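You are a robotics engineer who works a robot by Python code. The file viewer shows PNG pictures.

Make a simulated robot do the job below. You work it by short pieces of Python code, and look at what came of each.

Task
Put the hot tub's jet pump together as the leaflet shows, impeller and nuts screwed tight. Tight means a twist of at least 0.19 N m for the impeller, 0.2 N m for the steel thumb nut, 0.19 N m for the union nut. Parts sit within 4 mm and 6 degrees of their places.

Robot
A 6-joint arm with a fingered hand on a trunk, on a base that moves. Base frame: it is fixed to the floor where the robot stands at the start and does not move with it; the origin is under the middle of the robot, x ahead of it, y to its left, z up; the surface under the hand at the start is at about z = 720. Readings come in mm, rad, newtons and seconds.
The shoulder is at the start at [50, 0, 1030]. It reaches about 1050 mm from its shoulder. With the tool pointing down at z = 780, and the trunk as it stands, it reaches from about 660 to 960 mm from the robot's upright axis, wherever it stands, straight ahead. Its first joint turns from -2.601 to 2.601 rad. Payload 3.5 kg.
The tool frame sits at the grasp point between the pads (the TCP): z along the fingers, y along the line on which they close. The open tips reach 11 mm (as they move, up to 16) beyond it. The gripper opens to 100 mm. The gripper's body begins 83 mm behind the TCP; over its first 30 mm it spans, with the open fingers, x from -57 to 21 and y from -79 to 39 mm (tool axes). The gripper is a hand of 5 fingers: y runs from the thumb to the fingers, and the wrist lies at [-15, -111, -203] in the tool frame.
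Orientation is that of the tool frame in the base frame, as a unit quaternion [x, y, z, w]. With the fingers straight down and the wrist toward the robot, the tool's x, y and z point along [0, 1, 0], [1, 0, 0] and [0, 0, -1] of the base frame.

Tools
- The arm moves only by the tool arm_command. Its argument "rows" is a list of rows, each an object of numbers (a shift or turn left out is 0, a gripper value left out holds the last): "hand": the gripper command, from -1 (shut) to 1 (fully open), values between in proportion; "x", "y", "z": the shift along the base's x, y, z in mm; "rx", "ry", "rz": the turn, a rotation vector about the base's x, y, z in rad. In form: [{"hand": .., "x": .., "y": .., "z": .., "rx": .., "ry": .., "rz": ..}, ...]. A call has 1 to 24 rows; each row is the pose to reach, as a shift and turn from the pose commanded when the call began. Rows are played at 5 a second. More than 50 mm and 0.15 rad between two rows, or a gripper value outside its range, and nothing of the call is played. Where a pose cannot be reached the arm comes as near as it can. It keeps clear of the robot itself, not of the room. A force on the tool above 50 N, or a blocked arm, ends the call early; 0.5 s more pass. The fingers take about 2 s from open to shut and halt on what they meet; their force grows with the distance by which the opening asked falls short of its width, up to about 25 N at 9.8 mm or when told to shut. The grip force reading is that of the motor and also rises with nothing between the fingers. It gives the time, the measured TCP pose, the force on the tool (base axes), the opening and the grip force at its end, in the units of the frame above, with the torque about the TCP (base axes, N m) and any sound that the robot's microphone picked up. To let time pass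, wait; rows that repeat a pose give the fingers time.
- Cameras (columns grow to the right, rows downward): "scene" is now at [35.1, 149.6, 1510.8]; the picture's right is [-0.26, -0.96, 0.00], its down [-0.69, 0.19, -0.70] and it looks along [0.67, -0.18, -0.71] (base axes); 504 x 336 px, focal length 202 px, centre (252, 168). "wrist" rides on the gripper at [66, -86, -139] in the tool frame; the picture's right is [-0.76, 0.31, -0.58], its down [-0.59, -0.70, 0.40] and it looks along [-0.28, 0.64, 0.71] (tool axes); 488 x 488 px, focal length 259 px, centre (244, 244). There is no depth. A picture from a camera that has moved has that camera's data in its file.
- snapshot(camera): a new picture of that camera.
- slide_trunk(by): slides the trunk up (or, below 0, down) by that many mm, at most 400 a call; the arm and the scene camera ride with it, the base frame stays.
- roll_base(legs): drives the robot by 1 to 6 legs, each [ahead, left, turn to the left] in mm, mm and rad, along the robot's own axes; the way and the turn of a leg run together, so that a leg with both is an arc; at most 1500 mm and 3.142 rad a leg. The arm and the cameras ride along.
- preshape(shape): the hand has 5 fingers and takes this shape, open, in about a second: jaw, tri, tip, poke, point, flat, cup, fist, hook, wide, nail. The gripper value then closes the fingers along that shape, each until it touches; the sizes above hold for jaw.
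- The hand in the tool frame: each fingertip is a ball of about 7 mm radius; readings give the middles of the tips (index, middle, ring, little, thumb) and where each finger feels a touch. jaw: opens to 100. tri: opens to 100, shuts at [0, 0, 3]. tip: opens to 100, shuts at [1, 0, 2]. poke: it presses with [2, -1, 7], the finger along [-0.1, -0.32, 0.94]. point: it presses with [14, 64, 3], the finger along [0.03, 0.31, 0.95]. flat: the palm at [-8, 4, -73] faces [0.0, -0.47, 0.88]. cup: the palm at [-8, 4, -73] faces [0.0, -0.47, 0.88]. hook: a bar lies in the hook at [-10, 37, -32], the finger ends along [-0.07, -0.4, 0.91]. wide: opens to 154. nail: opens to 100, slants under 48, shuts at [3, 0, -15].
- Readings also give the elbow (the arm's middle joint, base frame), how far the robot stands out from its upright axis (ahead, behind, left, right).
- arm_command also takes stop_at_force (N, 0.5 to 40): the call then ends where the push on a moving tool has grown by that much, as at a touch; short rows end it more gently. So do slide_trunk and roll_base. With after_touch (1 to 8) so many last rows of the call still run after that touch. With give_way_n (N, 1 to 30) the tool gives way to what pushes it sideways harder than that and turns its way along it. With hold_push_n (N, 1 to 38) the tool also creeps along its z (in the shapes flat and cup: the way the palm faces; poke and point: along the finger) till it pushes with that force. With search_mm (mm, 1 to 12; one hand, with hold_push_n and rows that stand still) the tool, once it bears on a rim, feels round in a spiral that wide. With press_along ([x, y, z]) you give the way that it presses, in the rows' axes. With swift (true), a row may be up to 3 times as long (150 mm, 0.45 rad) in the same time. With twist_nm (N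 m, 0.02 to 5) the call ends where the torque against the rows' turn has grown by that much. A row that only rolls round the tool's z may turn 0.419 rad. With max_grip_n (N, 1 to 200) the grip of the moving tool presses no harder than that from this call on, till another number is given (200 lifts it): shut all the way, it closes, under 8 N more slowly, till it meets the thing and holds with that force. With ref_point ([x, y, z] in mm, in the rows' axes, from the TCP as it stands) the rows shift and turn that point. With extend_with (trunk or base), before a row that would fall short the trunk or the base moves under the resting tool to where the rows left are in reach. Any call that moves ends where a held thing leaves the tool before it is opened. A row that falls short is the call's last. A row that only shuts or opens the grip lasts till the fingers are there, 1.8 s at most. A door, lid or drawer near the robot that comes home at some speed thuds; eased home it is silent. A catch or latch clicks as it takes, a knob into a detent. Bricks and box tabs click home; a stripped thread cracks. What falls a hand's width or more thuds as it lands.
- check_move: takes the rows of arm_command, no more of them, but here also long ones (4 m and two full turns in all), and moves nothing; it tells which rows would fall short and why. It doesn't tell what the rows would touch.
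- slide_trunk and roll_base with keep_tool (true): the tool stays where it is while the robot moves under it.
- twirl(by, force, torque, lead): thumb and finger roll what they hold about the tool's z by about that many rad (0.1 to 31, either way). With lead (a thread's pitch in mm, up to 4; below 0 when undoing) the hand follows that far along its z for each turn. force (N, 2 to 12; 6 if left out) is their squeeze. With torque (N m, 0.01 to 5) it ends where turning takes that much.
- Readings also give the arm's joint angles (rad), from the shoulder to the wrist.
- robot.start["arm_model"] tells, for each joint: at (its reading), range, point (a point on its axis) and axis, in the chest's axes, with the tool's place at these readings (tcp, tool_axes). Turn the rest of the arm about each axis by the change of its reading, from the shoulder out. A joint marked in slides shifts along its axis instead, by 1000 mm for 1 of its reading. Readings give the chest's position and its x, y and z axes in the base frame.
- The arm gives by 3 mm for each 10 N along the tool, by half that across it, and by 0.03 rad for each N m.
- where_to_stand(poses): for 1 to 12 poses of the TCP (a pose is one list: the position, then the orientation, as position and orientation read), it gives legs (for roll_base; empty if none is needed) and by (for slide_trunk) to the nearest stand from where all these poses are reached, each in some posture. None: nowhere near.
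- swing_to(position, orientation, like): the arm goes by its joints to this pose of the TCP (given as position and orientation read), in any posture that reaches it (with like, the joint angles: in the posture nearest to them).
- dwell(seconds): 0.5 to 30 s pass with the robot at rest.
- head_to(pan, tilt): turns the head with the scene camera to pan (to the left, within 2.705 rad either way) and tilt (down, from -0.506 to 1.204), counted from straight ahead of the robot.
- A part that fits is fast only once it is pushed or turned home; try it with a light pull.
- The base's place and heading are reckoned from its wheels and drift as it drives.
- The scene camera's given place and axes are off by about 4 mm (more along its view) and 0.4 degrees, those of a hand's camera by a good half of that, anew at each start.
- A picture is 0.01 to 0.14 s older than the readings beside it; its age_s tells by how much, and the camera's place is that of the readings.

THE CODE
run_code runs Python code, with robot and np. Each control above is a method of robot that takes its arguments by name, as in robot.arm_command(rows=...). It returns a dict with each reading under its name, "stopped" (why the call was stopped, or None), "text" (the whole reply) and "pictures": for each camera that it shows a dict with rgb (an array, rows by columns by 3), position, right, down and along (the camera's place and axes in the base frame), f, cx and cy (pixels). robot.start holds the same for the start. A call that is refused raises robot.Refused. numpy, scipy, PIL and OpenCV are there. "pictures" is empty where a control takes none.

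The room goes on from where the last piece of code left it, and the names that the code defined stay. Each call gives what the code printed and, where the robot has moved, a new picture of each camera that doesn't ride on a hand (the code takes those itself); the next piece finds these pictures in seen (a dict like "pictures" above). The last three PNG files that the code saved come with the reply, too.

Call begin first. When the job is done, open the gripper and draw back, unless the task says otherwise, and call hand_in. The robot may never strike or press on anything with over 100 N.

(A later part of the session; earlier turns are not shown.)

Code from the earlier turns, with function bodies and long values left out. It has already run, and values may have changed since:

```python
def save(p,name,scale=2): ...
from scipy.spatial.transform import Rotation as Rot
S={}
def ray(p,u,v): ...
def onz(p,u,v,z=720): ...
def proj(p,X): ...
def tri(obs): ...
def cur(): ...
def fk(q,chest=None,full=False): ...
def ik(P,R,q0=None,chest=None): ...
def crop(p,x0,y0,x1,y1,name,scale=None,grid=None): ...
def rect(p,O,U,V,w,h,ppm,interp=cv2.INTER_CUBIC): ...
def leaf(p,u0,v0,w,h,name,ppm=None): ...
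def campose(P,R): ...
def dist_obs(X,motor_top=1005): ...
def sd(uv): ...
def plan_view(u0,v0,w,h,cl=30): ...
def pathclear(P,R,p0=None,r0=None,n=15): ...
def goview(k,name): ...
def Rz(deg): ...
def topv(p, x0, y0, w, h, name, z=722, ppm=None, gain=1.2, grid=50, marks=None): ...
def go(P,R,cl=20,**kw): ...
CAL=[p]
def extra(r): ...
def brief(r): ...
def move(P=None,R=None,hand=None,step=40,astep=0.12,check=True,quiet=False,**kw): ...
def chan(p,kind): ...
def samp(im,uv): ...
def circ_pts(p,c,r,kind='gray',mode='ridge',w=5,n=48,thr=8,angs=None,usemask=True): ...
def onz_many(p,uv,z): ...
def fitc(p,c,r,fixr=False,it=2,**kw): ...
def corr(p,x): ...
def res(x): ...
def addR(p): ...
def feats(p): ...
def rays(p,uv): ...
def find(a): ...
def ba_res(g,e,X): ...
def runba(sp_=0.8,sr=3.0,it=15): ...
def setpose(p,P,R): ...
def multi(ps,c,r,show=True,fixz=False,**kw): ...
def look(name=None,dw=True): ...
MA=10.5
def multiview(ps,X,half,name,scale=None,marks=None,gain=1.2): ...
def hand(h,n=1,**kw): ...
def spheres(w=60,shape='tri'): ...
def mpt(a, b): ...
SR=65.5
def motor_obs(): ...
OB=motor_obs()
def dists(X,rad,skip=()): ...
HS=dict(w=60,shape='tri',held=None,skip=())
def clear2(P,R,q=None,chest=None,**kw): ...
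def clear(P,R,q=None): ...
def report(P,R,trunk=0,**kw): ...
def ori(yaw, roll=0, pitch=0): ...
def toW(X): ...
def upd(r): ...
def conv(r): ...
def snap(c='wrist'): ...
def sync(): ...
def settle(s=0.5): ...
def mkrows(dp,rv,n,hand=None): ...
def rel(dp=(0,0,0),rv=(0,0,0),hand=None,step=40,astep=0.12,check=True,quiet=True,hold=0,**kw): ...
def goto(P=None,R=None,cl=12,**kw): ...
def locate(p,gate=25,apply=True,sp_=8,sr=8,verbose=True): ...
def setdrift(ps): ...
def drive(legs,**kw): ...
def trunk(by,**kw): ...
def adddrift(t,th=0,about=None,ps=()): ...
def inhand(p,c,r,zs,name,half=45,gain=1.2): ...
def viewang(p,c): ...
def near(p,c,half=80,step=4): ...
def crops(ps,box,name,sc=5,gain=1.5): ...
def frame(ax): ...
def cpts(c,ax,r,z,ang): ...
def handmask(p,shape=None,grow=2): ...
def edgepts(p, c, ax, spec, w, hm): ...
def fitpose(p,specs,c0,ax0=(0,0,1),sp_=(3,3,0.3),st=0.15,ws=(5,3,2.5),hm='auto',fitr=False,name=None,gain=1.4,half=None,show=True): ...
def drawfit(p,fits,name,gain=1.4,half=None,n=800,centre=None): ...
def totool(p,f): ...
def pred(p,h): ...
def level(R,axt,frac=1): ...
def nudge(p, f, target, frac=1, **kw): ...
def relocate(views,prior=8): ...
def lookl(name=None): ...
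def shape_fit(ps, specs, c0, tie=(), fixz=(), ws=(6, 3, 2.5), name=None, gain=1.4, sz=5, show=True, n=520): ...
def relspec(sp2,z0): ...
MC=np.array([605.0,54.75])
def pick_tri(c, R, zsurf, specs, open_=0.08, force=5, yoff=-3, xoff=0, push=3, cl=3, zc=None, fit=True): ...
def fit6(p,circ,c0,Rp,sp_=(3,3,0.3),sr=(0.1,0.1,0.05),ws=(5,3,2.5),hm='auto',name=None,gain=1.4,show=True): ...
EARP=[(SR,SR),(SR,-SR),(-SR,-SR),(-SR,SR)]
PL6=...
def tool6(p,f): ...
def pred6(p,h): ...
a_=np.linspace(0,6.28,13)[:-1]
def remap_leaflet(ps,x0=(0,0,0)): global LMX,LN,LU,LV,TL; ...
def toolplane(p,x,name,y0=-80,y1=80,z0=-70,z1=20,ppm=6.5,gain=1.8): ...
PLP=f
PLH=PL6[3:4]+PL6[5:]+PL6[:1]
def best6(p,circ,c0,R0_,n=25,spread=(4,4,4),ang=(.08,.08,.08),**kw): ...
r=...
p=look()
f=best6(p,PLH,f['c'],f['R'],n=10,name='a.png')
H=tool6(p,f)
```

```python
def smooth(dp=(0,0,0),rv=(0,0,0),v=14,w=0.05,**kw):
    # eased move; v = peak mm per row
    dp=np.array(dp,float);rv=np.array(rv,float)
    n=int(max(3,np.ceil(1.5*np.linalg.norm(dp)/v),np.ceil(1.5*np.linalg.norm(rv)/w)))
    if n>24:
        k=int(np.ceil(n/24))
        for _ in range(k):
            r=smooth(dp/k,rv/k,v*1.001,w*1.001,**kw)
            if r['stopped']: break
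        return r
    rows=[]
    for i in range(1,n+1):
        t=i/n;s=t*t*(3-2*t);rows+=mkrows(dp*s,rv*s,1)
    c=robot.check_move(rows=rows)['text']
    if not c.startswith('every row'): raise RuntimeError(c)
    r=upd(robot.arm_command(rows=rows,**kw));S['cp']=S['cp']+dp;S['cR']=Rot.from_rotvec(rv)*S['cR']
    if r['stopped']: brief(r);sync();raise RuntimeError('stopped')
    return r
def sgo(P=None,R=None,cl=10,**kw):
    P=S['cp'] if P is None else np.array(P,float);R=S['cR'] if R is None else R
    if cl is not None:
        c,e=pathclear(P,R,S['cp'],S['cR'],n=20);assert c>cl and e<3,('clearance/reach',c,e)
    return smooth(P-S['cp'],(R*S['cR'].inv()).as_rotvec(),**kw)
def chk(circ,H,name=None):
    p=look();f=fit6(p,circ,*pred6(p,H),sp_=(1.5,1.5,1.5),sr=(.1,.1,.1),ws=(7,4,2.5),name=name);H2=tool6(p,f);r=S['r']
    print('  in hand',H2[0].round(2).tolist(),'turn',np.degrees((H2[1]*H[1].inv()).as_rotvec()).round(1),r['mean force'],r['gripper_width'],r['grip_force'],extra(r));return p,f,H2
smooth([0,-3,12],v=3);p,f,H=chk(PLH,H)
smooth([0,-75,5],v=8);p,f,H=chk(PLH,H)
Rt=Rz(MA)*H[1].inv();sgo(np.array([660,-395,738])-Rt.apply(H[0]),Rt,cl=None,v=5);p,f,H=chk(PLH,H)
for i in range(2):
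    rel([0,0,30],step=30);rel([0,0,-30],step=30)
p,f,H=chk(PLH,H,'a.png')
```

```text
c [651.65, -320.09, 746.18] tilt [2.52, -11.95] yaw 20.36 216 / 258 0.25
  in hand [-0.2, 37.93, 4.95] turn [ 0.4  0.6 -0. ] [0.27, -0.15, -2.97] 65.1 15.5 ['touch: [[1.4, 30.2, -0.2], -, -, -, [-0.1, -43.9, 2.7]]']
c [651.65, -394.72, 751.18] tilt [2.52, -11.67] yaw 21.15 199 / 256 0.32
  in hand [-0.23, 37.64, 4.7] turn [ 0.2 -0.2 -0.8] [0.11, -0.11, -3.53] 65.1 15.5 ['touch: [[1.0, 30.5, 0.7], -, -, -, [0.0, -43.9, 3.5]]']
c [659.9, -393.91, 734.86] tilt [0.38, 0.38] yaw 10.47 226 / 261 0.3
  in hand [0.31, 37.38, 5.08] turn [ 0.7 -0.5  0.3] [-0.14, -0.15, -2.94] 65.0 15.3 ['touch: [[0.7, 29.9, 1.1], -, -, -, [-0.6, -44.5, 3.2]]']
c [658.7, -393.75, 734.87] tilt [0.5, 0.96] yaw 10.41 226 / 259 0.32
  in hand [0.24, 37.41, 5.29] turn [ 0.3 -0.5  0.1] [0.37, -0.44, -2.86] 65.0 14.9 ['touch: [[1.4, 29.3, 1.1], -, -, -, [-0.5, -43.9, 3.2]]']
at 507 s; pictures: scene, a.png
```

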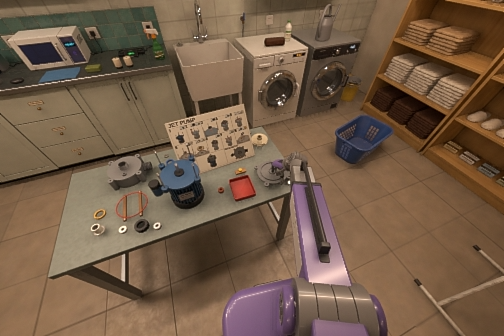

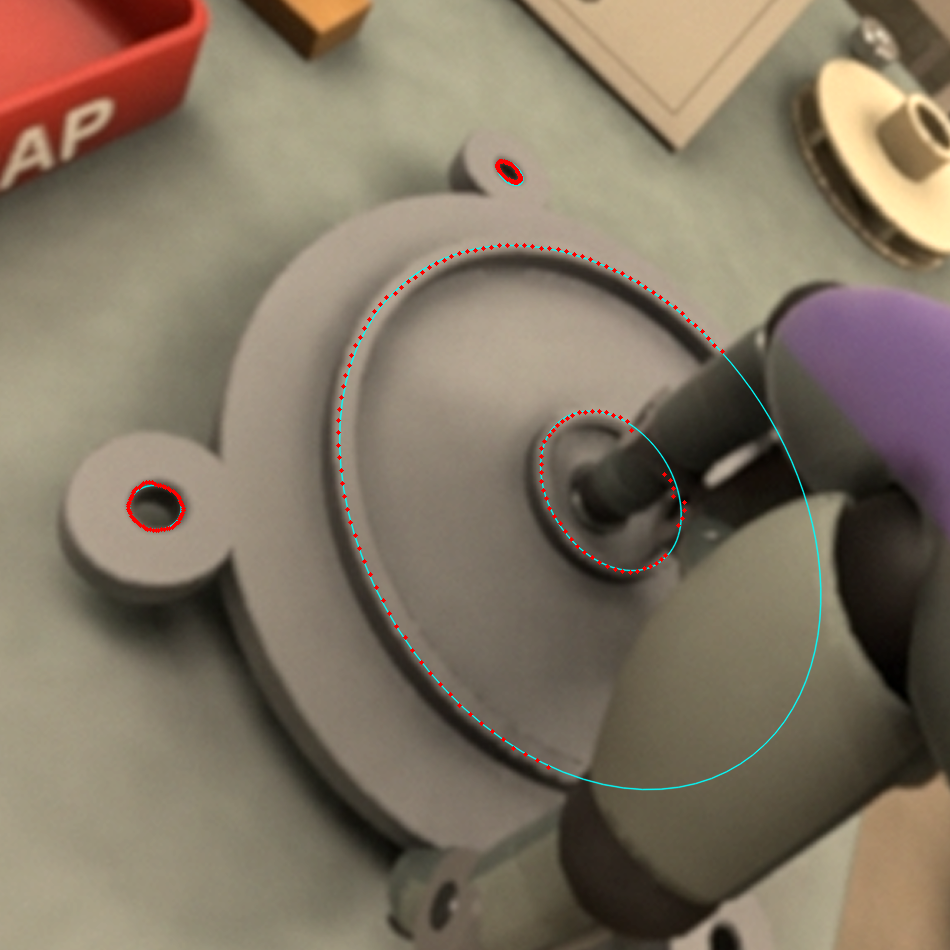

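```python
def edge_at_thumb(H):
    ax=H[1].apply([0,0,1]);d=np.array([0,-1.,0]);d-=ax*(d@ax);d/=np.linalg.norm(d);b=H[0]+83*d;return b,b+9.4*ax,np.degrees(ax[:2])
print(edge_at_thumb(H),S['r']['fingertips'])
for i in range(2):
    settle(5);p,f,H=chk(PLH,H);print(edge_at_thumb(H))
crops([p],(170,300,290,420),'a.png',sc=8,gain=1.6)
```

```text
(array([  0.1, -45.5,   7.9]), array([  0.5, -45.8,  -1.5]), array([ 2.6, -1.8])) [[0.9, 34.1, 3.7], [-8.2, -15.5, -49.8], [-23.3, -19.4, -54.3], [-32.0, -16.9, -63.0], [-0.3, -48.7, 2.7]]
c [658.87, -393.74, 734.8] tilt [0.48, 0.99] yaw 10.4 223 / 258 0.29
  in hand [0.2, 37.58, 5.4] turn [-0. -0.  0.] [-0.02, 0.11, -2.92] 64.8 14.7 ['touch: [[0.4, 29.7, 1.4], -, -, -, [-0.8, -44.0, 2.9]]']
(array([  0.1, -45.4,   8. ]), array([  0.5, -45.7,  -1.4]), array([ 2.6, -1.8]))
c [658.92, -393.83, 734.68] tilt [0.46, 0.87] yaw 9.94 220 / 258 0.29
  in hand [0.1, 37.61, 5.47] turn [-0.1  0.1  0.5] [0.18, 0.1, -3.35] 64.8 14.9 ['touch: [[1.3, 29.7, 0.9], -, -, -, [1.5, -43.5, 2.5]]']
(array([ -0. , -45.3,   8.1]), array([  0.4, -45.7,  -1.2]), array([ 2.5, -1.8]))
at 518 s; pictures: scene, a.png
```

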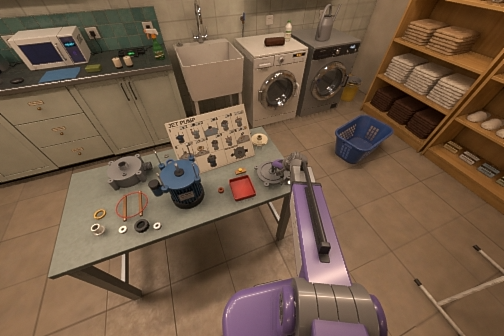

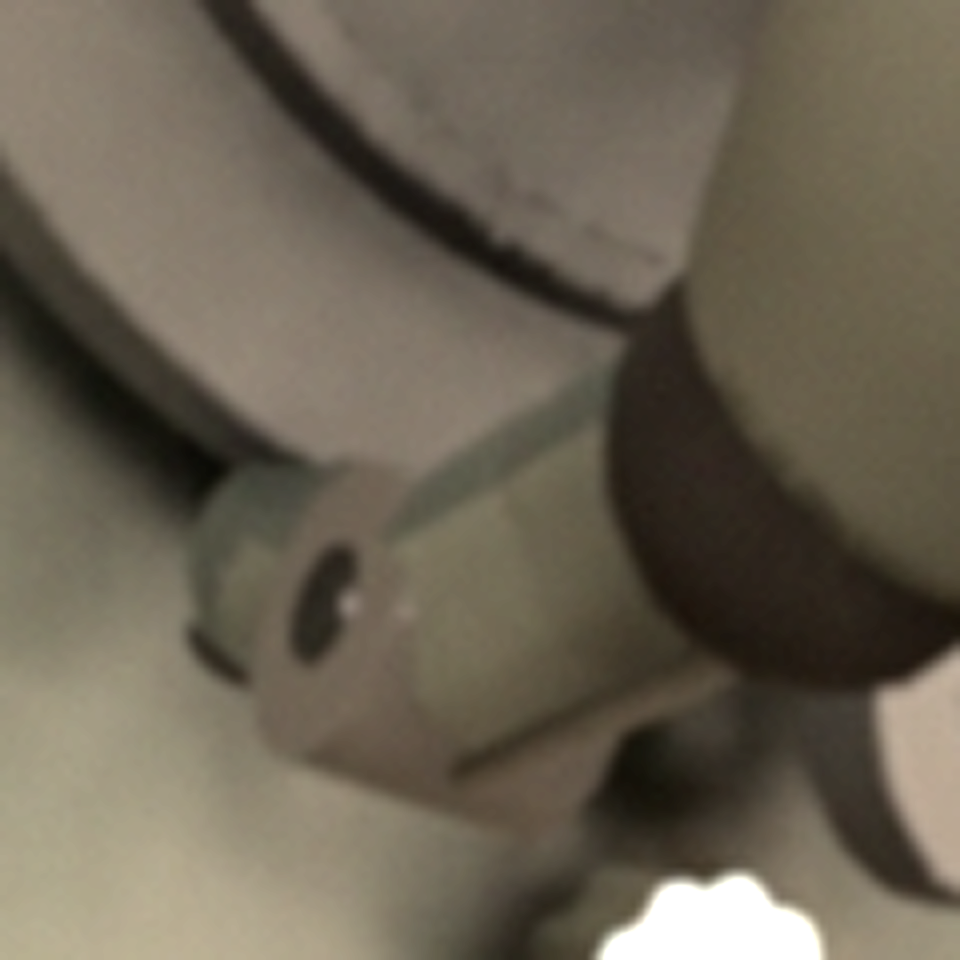

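```python
HS.update(shape='tip',w=70,held=np.array([[*(H[0]+H[1].apply([95*np.cos(a),95*np.sin(a),6])),11] for a in a_]),skip=('table',))
Rt=Rz(MA)*H[1].inv()
def at(c): return np.array(c,float)-Rt.apply(H[0])
sgo(at([680,-370,860]),Rt,v=16);p,f,H=chk(PLH,H);print(edge_at_thumb(H))
assert abs(H[0][2]-5.5)<1.2
sgo(at([690,-220,1030]),Rt,v=16);p,f,H=chk(PLH,H);print(edge_at_thumb(H))
Rt=Rz(MA)*H[1].inv()
sgo(at([*MC,1030]),Rt,v=16);sgo(at([*MC,1014]),Rt,cl=None,v=6)
p=lookl('w.png');print(p['Pt']-p['P']);brief(S['r'])
f=fit6(p,PLH,*pred6(p,H),sp_=(1,1,1),sr=(.1,.1,.05));H=tool6(p,f);print(H[0].round(2).tolist())
```

```text
c [681.19, -369.54, 857.48] tilt [0.07, 0.22] yaw 10.89 218 / 260 0.31
  in hand [0.14, 37.63, 5.72] turn [ 0.1 -0.2 -0.5] [0.17, 0.08, -3.14] 64.8 14.9 ['touch: [[0.7, 30.4, 0.6], -, -, -, [-0.1, -43.7, 3.6]]']
(array([  0. , -45.3,   8.3]), array([  0.5, -45.6,  -1.1]), array([ 2.6, -1.8]))
c [690.6, -219.4, 1027.76] tilt [0.18, 0.29] yaw 11.07 196 / 261 0.32
  in hand [-0.01, 37.46, 5.74] turn [ 0.2 -0.1 -0.1] [-0.21, -0.31, -3.03] 64.8 15.0 ['touch: [[1.4, 30.3, 0.8], -, -, -, [0.0, -43.8, 3.0]]']
(array([ -0.1, -45.5,   8.1]), array([  0.3, -45.8,  -1.3]), array([ 2.7, -1.6]))
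[-0.1 -0.1  0.4]
t 534.9 pos [ 568.6   43.  1019. ] F [0.23, -0.41, -3.28] M [-0.02, 0.09, 0.0] w 64.8 g 15.1 stop None ['touch: [[0.7, 29.9, 0.3], -, -, -, [0.0, -43.6, 3.2]]']
c [605.04, 54.98, 1009.76] tilt [1.03, 1.51] yaw 10.57 232 / 264 0.23
[-0.08, 37.55, 7.99]
at 535 s; pictures: scene, w.png
```

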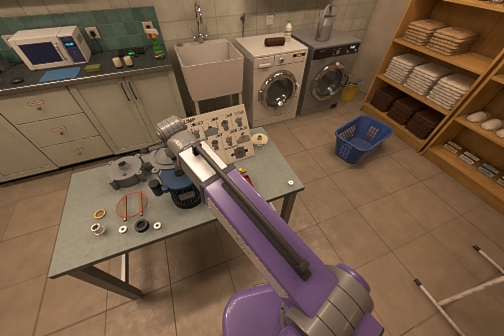

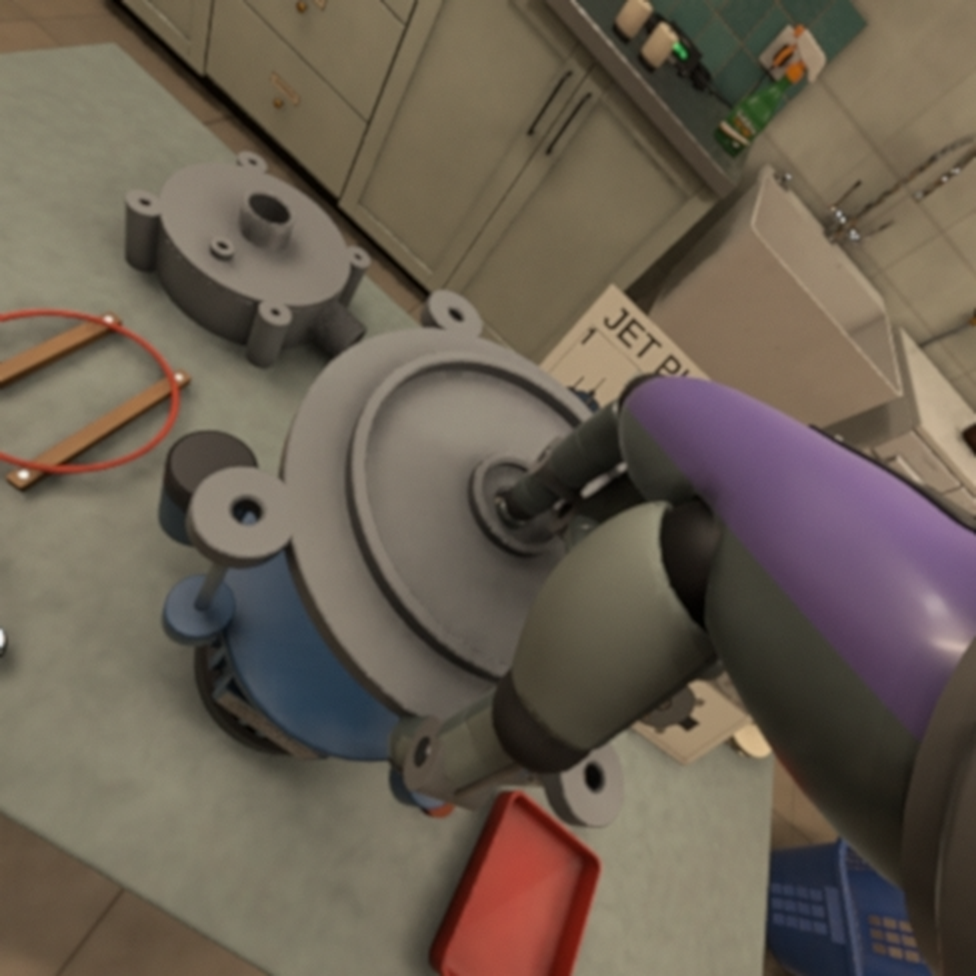

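```python
nudge(p,f,[*MC,1007.5])
r=rel([0,0,-22],step=3,stop_at_force=4,quiet=False)
p=lookl('w.png');brief(S['r'])
f=fit6(p,PLH[1:3],*pred6(p,H),sp_=(1,1,2),sr=(.1,.1,.005));H=tool6(p,f);print(H[0].round(2).tolist())
```

```text
nudge [-0.2 -0.5 -3.2] [ 1.5 -1.   0. ]
t 537.7 pos [570.1  43.2 993.1] F [1.0, -0.7, -3.5] M [-0.07, 0.08, -0.03] w 64.8 g 15.3 stop None ['touch: [[0.9, 30.8, 1.4], -, -, -, [0.5, -44.2, 4.4]]']
t 538.2 pos [570.1  43.1 993.2] F [1.1, -0.21, -2.89] M [-0.09, 0.08, 0.03] w 64.8 g 14.6 stop None ['touch: [[0.9, 29.9, 2.4], -, -, -, [-0.6, -43.8, 4.2]]']
c [605.68, 54.46, 982.58] tilt [0.29, 3.22] yaw 10.34 141 / 148 0.18
[-0.76, 37.67, 10.38]
at 538 s; pictures: scene, w.png
```

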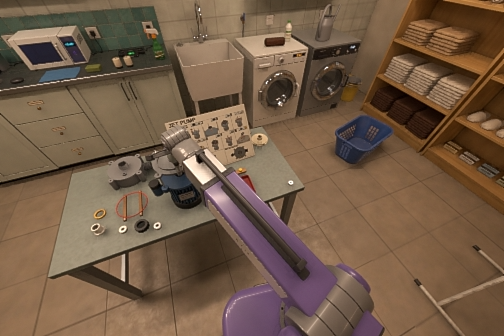

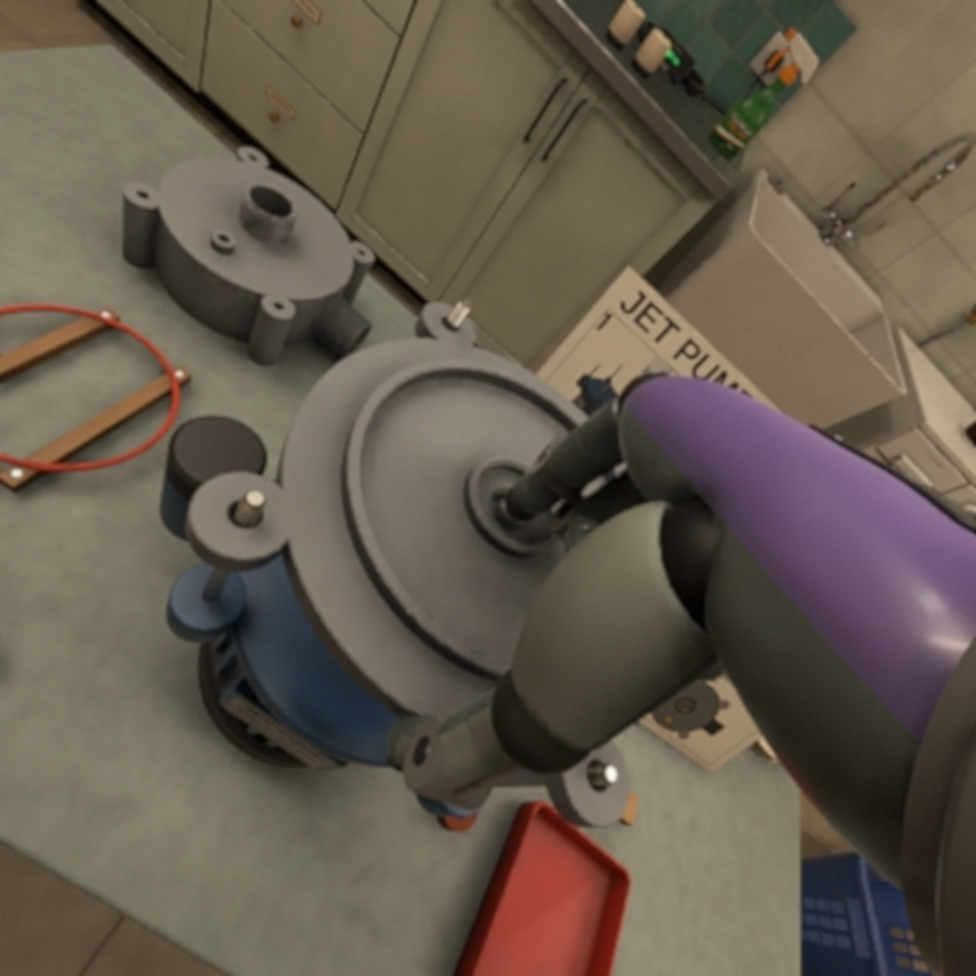

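```python
try:
    r=rel([-0.3,0,-14],step=3.5,stop_at_force=4,quiet=False)
finally:
    pass
r=hand(0.5,2);brief(r)
r=settle();brief(r);sync()
r=rel([0,0,8],step=3,quiet=False)
p=lookl('w.png')
```

```text
t 539.5 pos [568.1  42.6 980.5] F [1.3, -0.7, -3.3] M [-0.06, 0.12, 0.0] w 64.7 g 14.7 stop None ['touch: [[0.8, 30.2, 1.6], -, -, -, [0.0, -44.6, 4.0]]']
t 541.1 pos [568.5  43.7 980.5] F [0.24, 0.18, -0.78] M [-0.02, -0.03, 0.01] w 78.2 g 0.0 stop None []
t 541.6 pos [568.5  43.7 980.6] F [-0.33, 0.04, 0.0] M [0.02, 0.04, 0.0] w 76.6 g 0.0 stop None []
t 542.6 pos [569.1  43.4 988.6] F [0.1, -0.2, 0.1] M [-0.02, -0.01, 0.01] w 76.6 g 0.1 stop None []
at 543 s; pictures: scene, w.png
```

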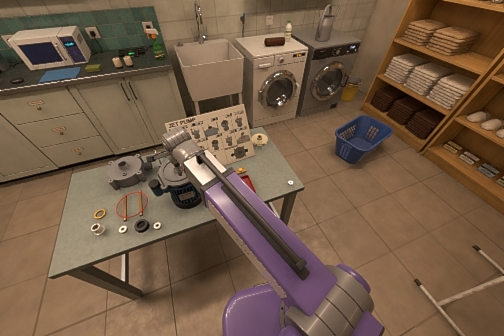

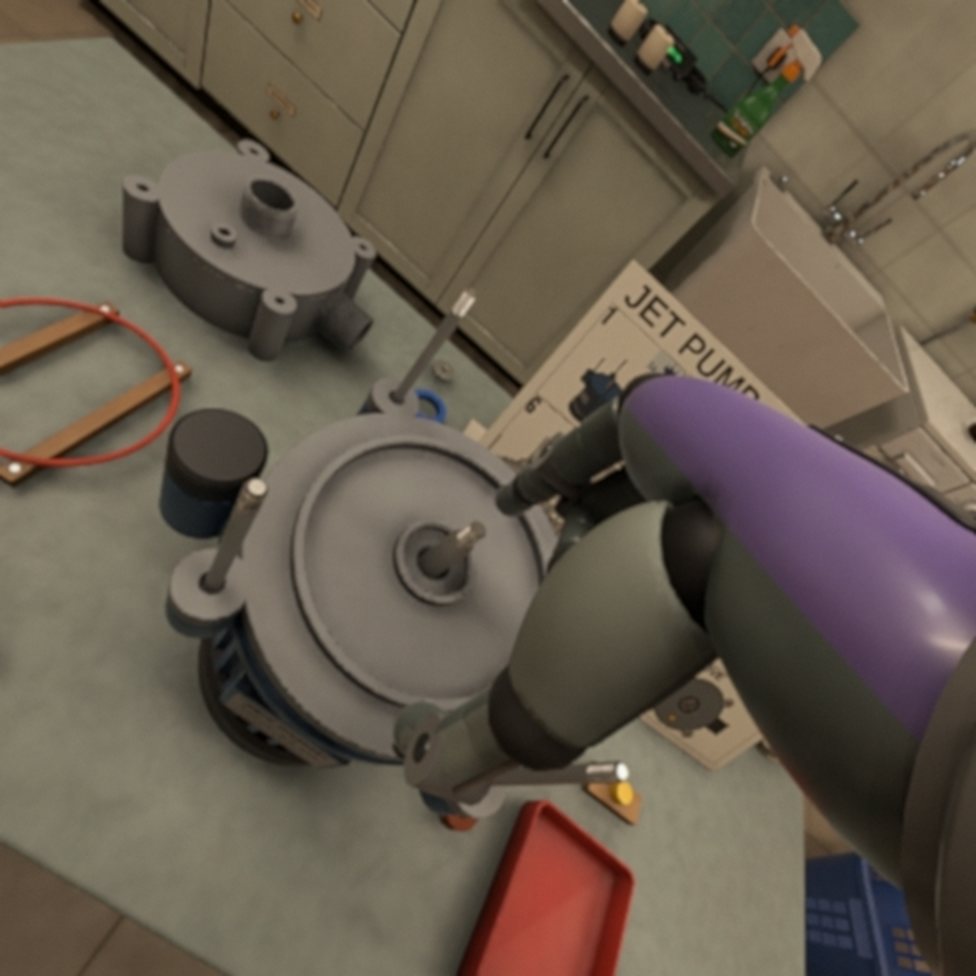

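```python
HS.update(shape='tip',w=77,held=None,skip=())
rel([0,0,60],step=20);goto([610,15,1075],ori(10.5));pa=lookl('w.png')
PLR=PL6[5:]+[(0,0,83,9.3,'far',60,'red',-1)]+[(a,b,13.2,9.3,'far',80,'gray',0) for a,b in EARP]
for q_ in(p,pa): f=fit6(q_,PL6[5:],[*MC,912.8],Rz(MA),sp_=(1,1,3),sr=(.05,.05,.001))
print(Rz(-MA).apply([*(shape_fit([p,pa],[(2,1004,'all',180,'gray',-1)],mpt(-SR,-SR),fixz=[0],ws=(3,2))[0]-MC),0]),Rz(-MA).apply([*(shape_fit([p,pa],[(2,1004,'all',180,'gray',-1)],mpt(-SR,SR),fixz=[0],ws=(3,2))[0]-MC),0]))
OB['plate']=(*MC,83.5,912,930)
for i,(a,b) in enumerate(EARP): OB['ear%d'%i]=(*mpt(a,b),13.5,890,922.5)
```

```text
c [605.08, 54.81, 912.7] tilt [-1.32, 0.1] yaw 10.5 158 / 168 0.14
c [604.46, 54.82, 913.37] tilt [-1.24, -0.39] yaw 10.5 215 / 215 0.13
xy [552.59, -21.56] [(2.0, 1004.0)] med 0.25 120
xy [528.39, 107.29] [(2.1, 1004.0)] med 0.14 98
[-65.4 -65.5   0. ] [-65.8  65.6   0. ]
at 546 s; pictures: scene, w.png
```

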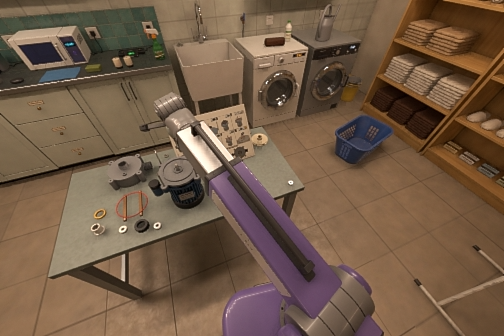

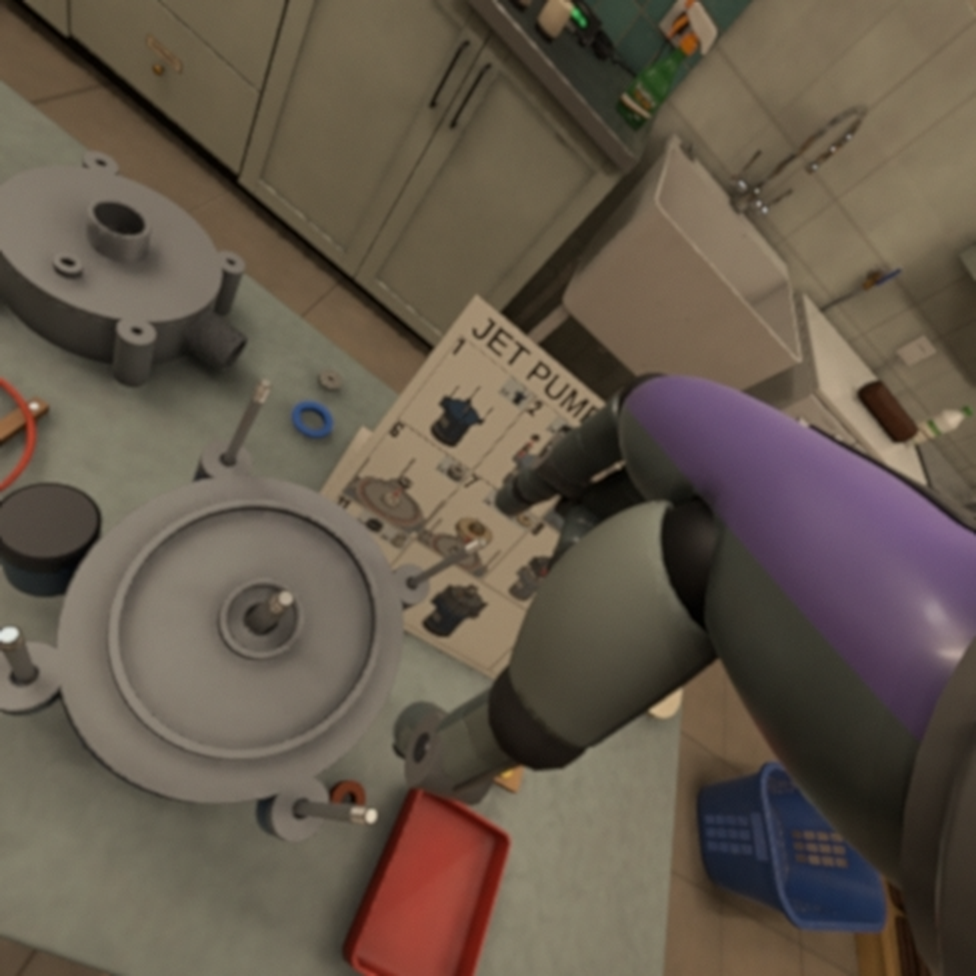

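```python
goto([660,-150,1130],ori(0))
print(S['r']['robot x, y, heading'])
drive([[-135,505,0]])
upd(robot.preshape(shape='tri'));hand(-0.4,max_grip_n=200);settle();HS.update(shape='tri',w=30)
ps=relocate([([640,60,1100],ori(0)),([620,20,1080],ori(10))])
LV_=[]
for P_,R_ in [([600,300,1000],ori(10)),([560,260,880],ori(0)),([540,400,870],ori(10))]:
    goto(P_,R_);LV_.append(lookl())
save(LV_[1],'w.png');save(LV_[2],'a.png')
```

```text
[-45.0, -307.5, 0.005]
t 551.8 pos [ 522.4  373.8 1129.6] F [-0.2, 0.0, 0.3] M [-0.01, -0.02, 0.01] w 76.6 g 0.0 stop None []
[-190.5, 212.6, 0.013]
locate 157 / 172 d [ 1.7 -9.2 -0.6 -0.9  0.8 -1.9] sig [0.3 0.2 0.4]
locate 136 / 143 d [ 1.2 -9.8  0.  -0.7  0.9 -2.6] sig [0.3 0.1 0.3]
drift -0.43 [ 2. -2.  0.] [[0.2, 0.3, -0.6], [-0.2, -0.3, 0.0]]
at 570 s; pictures: scene, w.png, a.png
```

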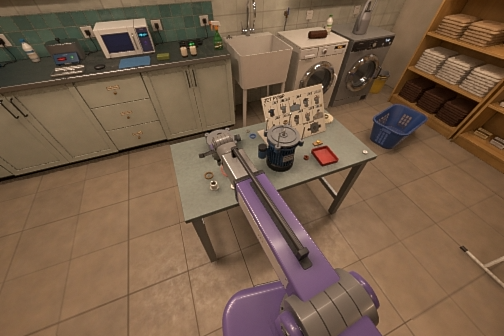

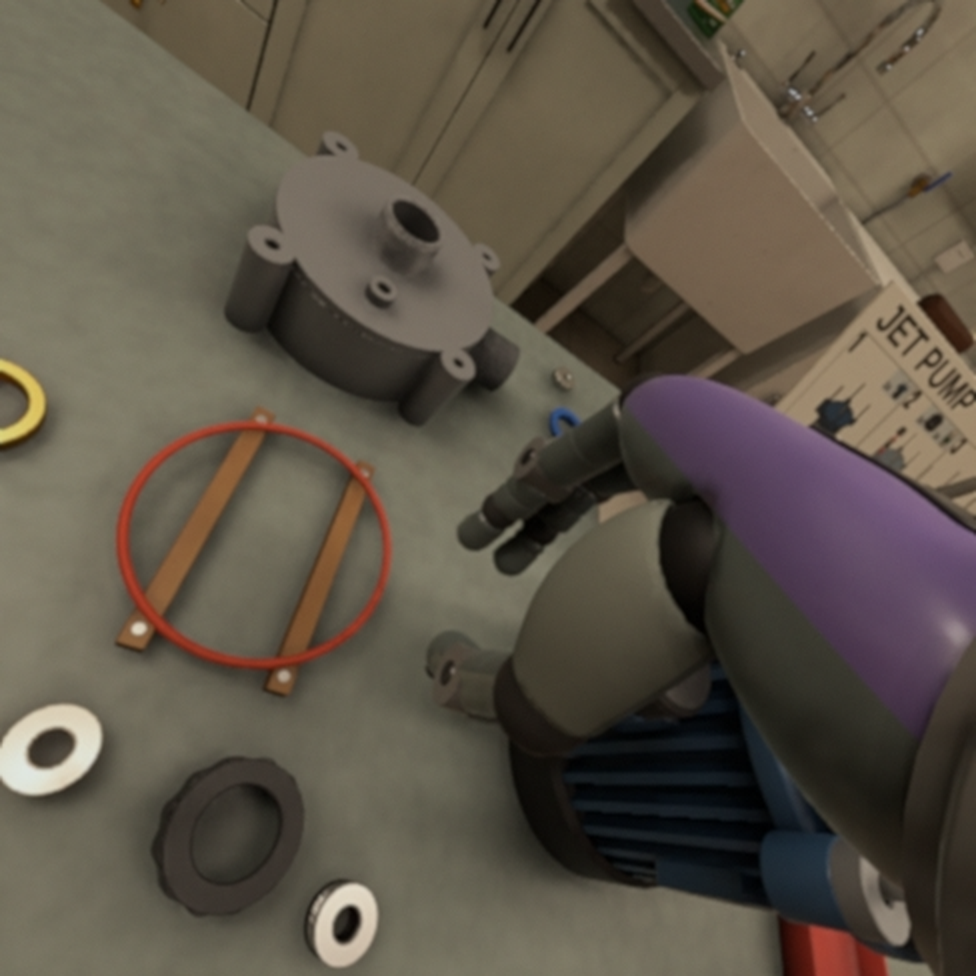

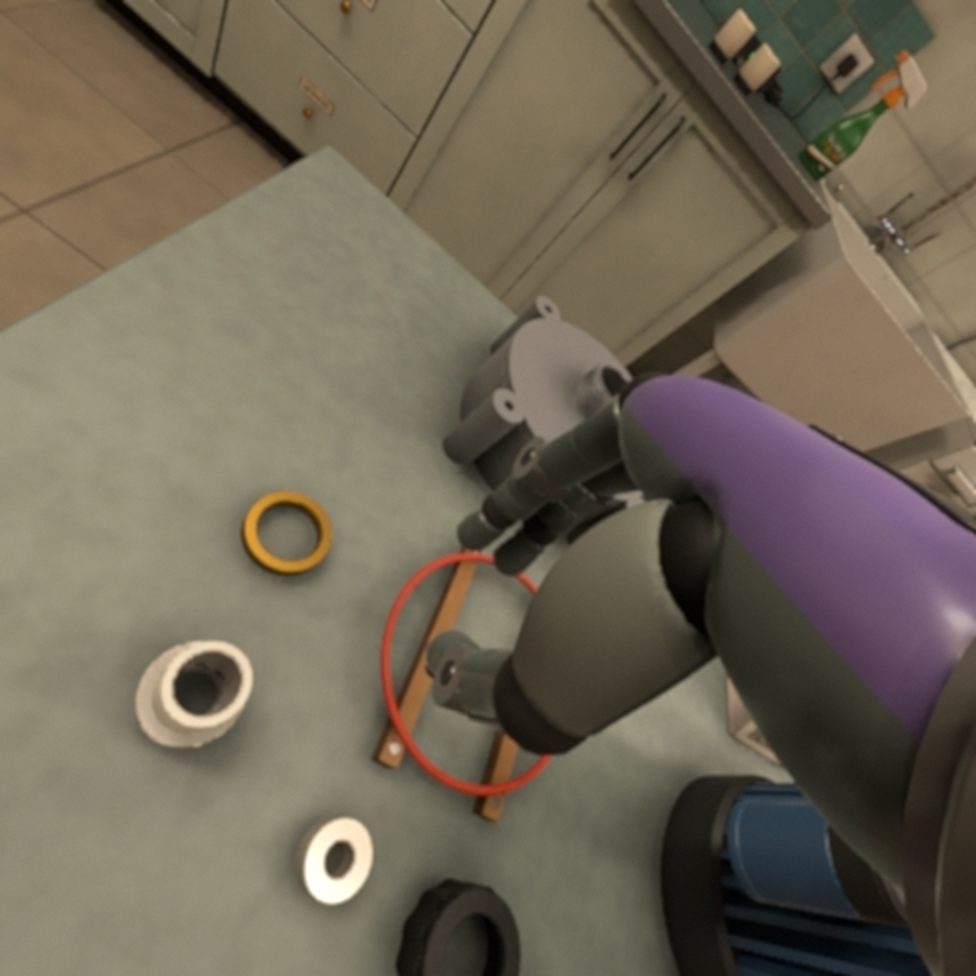

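```python
VS=LV_+CAL
ORc,OR=shape_fit(VS,[(68.7,734.5,'all',180,'red','r'),(71.2,734.5,'all',180,'red',-1),(66.2,734.5,'all',180,'red',1)],[601.5,321.4],tie=[(0,1,'z'),(0,2,'z')],ws=(3,2))
STc,ST=shape_fit(LV_[1:]+CAL[3:],[(16.2,734,'far',85,'gray',-1),(16.2,734,'near',60,'gray',-1),(6.7,734,'all',180,'gray',1)],[477.7,339.5],tie=[(0,1,'z'),(0,2,'z'),(0,1,'r')],ws=(4,2),name='a.png',gain=1)
SSc,SS=shape_fit([LV_[1],LV_[0],CAL[0]],[(15.5,736,'all',180,'gray',-1),(6.7,736,'all',180,'gray',1),(15.5,720.5,'near',60,'gray',1)],[464,190],tie=[(0,1,'z')],fixz=[2],ws=(5,3,2),name='b.png',gain=1)
WRc,WR=shape_fit(LV_[::2]+CAL[3:],[(24,728,'far',85,'yel',-1),(24,720.5,'near',70,'yel',-1),(17.7,728,'near',80,'yel',1),(17.7,720.5,'far',70,'yel',1)],[581,462.7],tie=[(0,1,'r'),(0,2,'z'),(1,3,'z'),(2,3,'r')],ws=(4,2),name='c.png',gain=1)
```

```text
xy [601.48, 321.3] [(68.8, 734.6), (71.2, 734.7), (66.3, 734.5)] med 0.13 4769
xy [477.59, 339.44] [(16.0, 733.5), (16.0, 733.5), (6.9, 733.5)] med 0.15 640
xy [463.3, 192.45] [(14.8, 736.7), (6.5, 736.7), (14.6, 720.5)] med 0.13 280
xy [581.05, 462.64] [(23.7, 729.6), (23.7, 726.3), (17.8, 729.6), (17.8, 726.3)] med 0.27 611
at 570 s; pictures: a.png, b.png, c.png
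```

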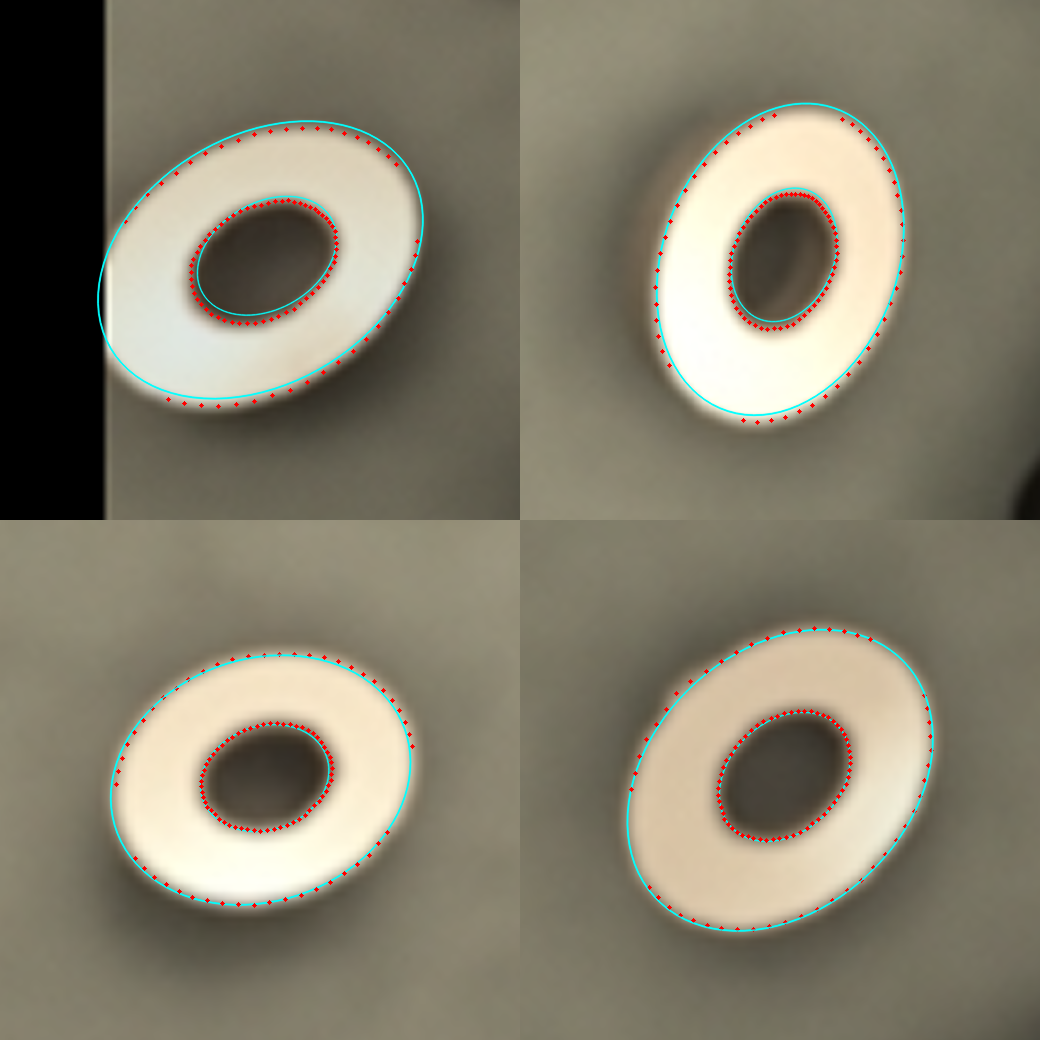

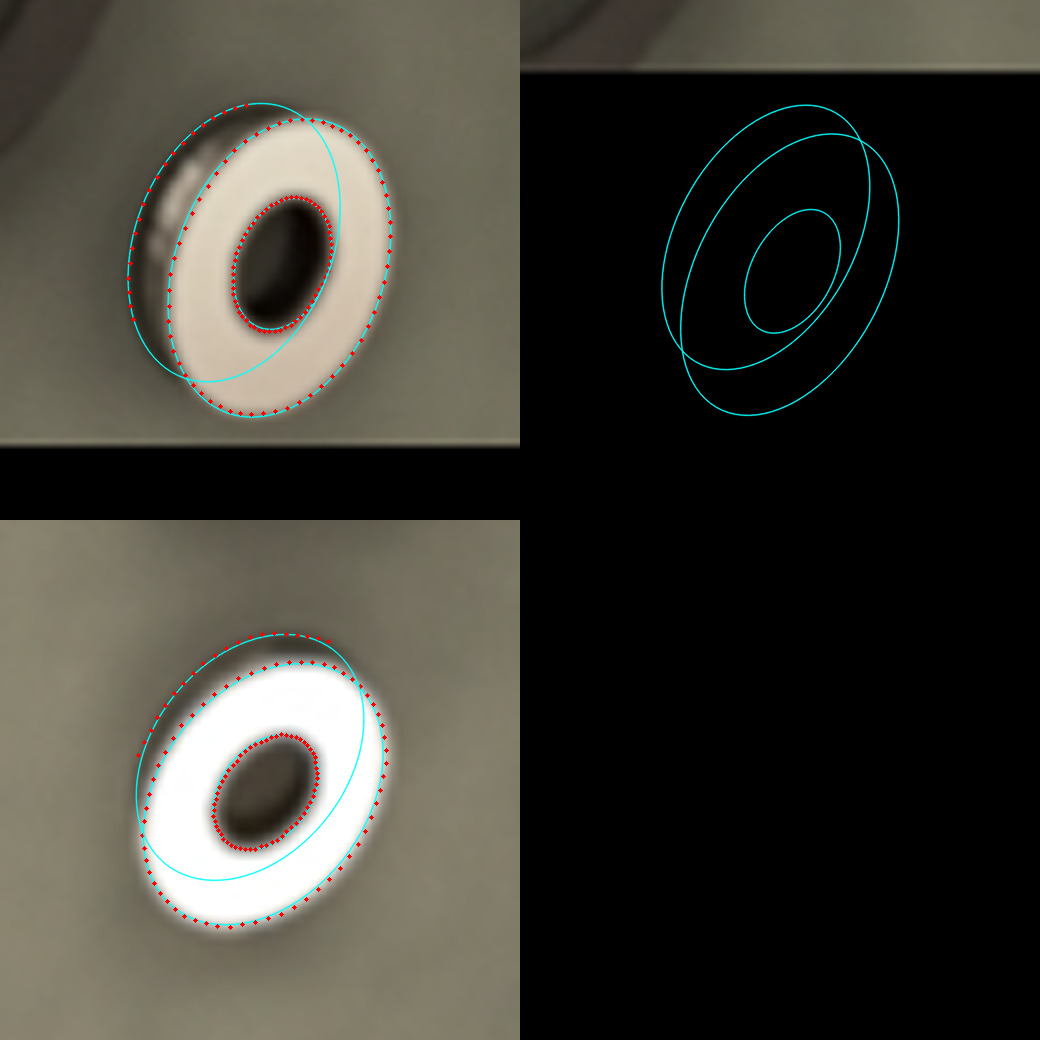

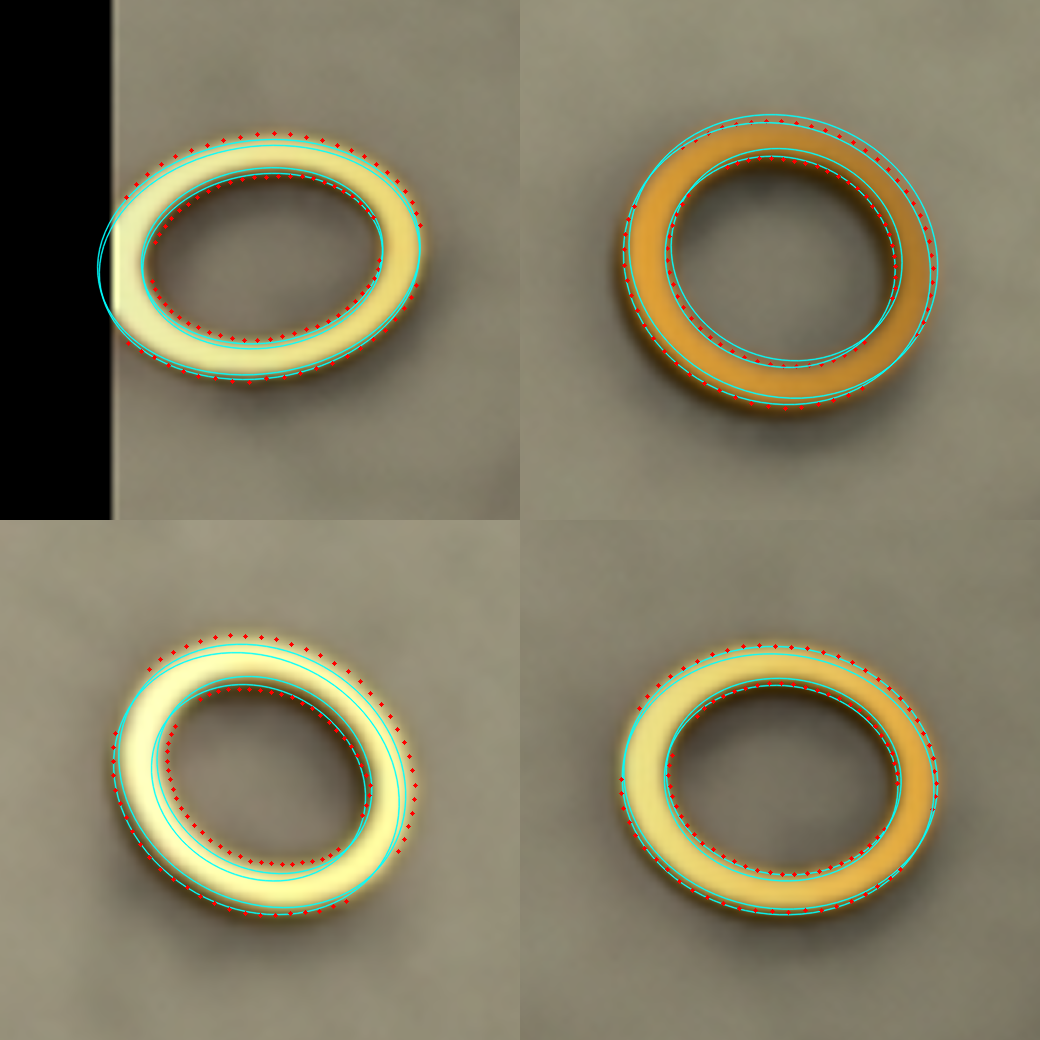

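```python
OB['seat']=(*STc,16,720,733.5);OB['sseal']=(*SSc,15,720,737);OB['wear']=(*WRc,24,720,729)
ORs=[(68.8,0,'all',180,'red','r')]
hand(-0.6,2);settle();HS.update(w=20,skip=('table',))
R=ori(10.5);OFF=np.array([-0.3,68.8-1.0,3.4]);c=np.array([*ORc,734.6]);P=c-R.apply(OFF);report(P,R)
goto(P+[0,0,70],R);goto(P+[0,0,18],R,cl=5);p=look();f=fitpose(p,ORs,c,sp_=(3,3,2),st=0.001)
d=f['c']-(p['Pt']+p['Rt'].apply(OFF));print(d)
r=rel(d,step=3,stop_at_force=3,quiet=False)
p=look();f=fitpose(p,ORs,c,sp_=(3,3,2),st=0.001);print(totool(p,f)[0],p['tips'][[0,1,4]])
save(p,'w.png')
```

```text
[534.8 309.2 738. ] q [-0.1, 1.3, 0.0, 0.11, 0.08, -0.65, -0.12] err 0.0 [('union', 19), ('seat', 28), ('pocket', 69), ('sseal', 93)]
c [601.55, 320.5, 734.83] tilt deg [0.0, 0.0] r  107 / 107 med 0.02
[  1.9   1.2 -19.5]
t 577.5 pos [537.7 311.5 736.7] F [0.3, -0.1, -0.9] M [-0.01, 0.0, 0.03] w 21.5 g 0.1 stop None []
c [602.54, 321.43, 734.0] tilt deg [0.0, -0.0] r  106 / 106 med 0.09
[-2.1 66.8  2.4] [[  8.9  17.2   4.4]
 [ -8.9  17.2   3.7]
 [  0.5 -17.6   2.7]]
at 578 s; pictures: scene, w.png
```

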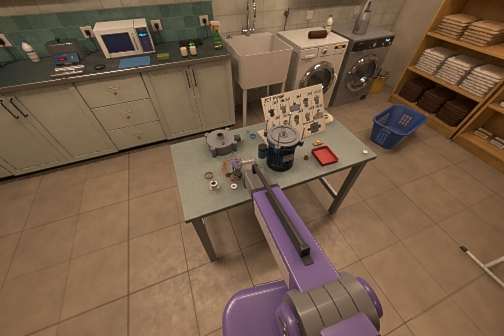

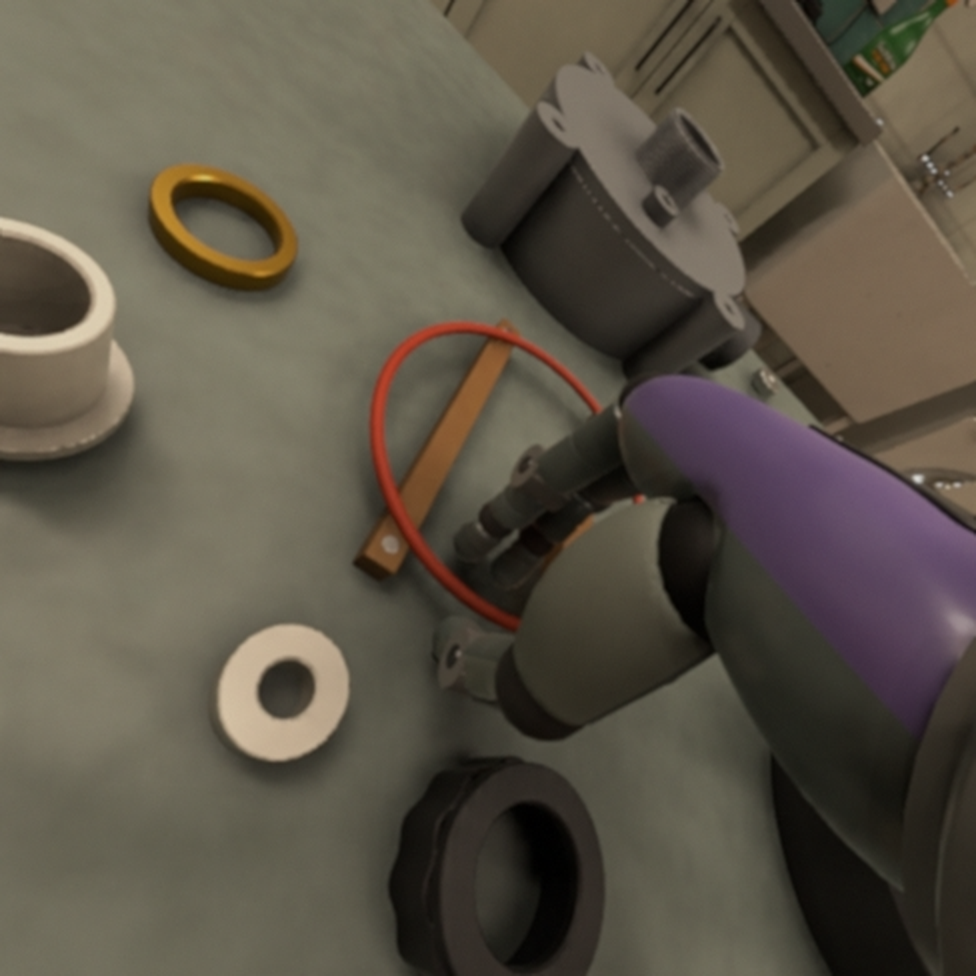

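```python
rel([0,-1,0.4])
r=hand(-0.82,2,max_grip_n=7);brief(r)
r=hand(-1,4,max_grip_n=7);brief(r);p1=look();brief(S['r']);print(p1['tips'][[0,1,4]])
f=fitpose(p1,ORs,c,sp_=(3,3,2),st=0.05);H=totool(p1,f);print(H[0],np.degrees(H[1][:2]))
smooth([0,0,14],v=3);p2=look('w.png');brief(S['r'])
f=fitpose(p2,ORs,*pred(p2,H),sp_=(3,3,5),st=0.15,ws=(10,6,3));H=totool(p2,f);print(H[0],np.degrees(H[1][:2]))
```

```text
t 579.9 pos [535.8 308.8 738.5] F [-0.06, 0.0, -0.13] M [0.02, 0.03, -0.02] w 9.3 g 0.0 stop None []
t 581.5 pos [535.8 308.8 738.6] F [-0.03, 0.12, 0.09] M [0.01, 0.01, 0.02] w 2.2 g 1.8 stop None ['touch: [[9.9, 1.9, 1.4], -, -, -, [-0.7, -4.0, 3.7]]']
t 582.0 pos [535.7 308.8 738.5] F [-0.09, -0.1, -0.21] M [0.0, 0.01, 0.01] w 2.9 g 7.5 stop None ['touch: [[8.8, 2.9, 2.1], [-10.2, 1.5, 2.6], -, -, [-0.9, -2.6, 1.2]]']
[[ 8.9  8.8  1.4]
 [-9.8  7.6  3.9]
 [-0.7 -8.6  2.4]]
c [604.13, 318.94, 735.37] tilt deg [-0.3, 1.8] r  97 / 97 med 0.05
[-3.3 69.7  1.9] [1.8 0.1]
t 584.2 pos [535.7 309.  750.3] F [-0.01, -0.06, 0.0] M [-0.01, 0.01, 0.04] w 0.5 g 6.9 stop None ['touch: [[9.1, 0.9, 1.5], [-9.7, 1.8, 4.1], -, -, [-1.1, -3.6, 3.9]]']
c [602.93, 320.0, 746.79] tilt deg [1.9, -0.7] r  98 / 98 med 0.03
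[-1.7 67.8  3.1] [-1.   1.9]
at 584 s; pictures: scene, w.png
```

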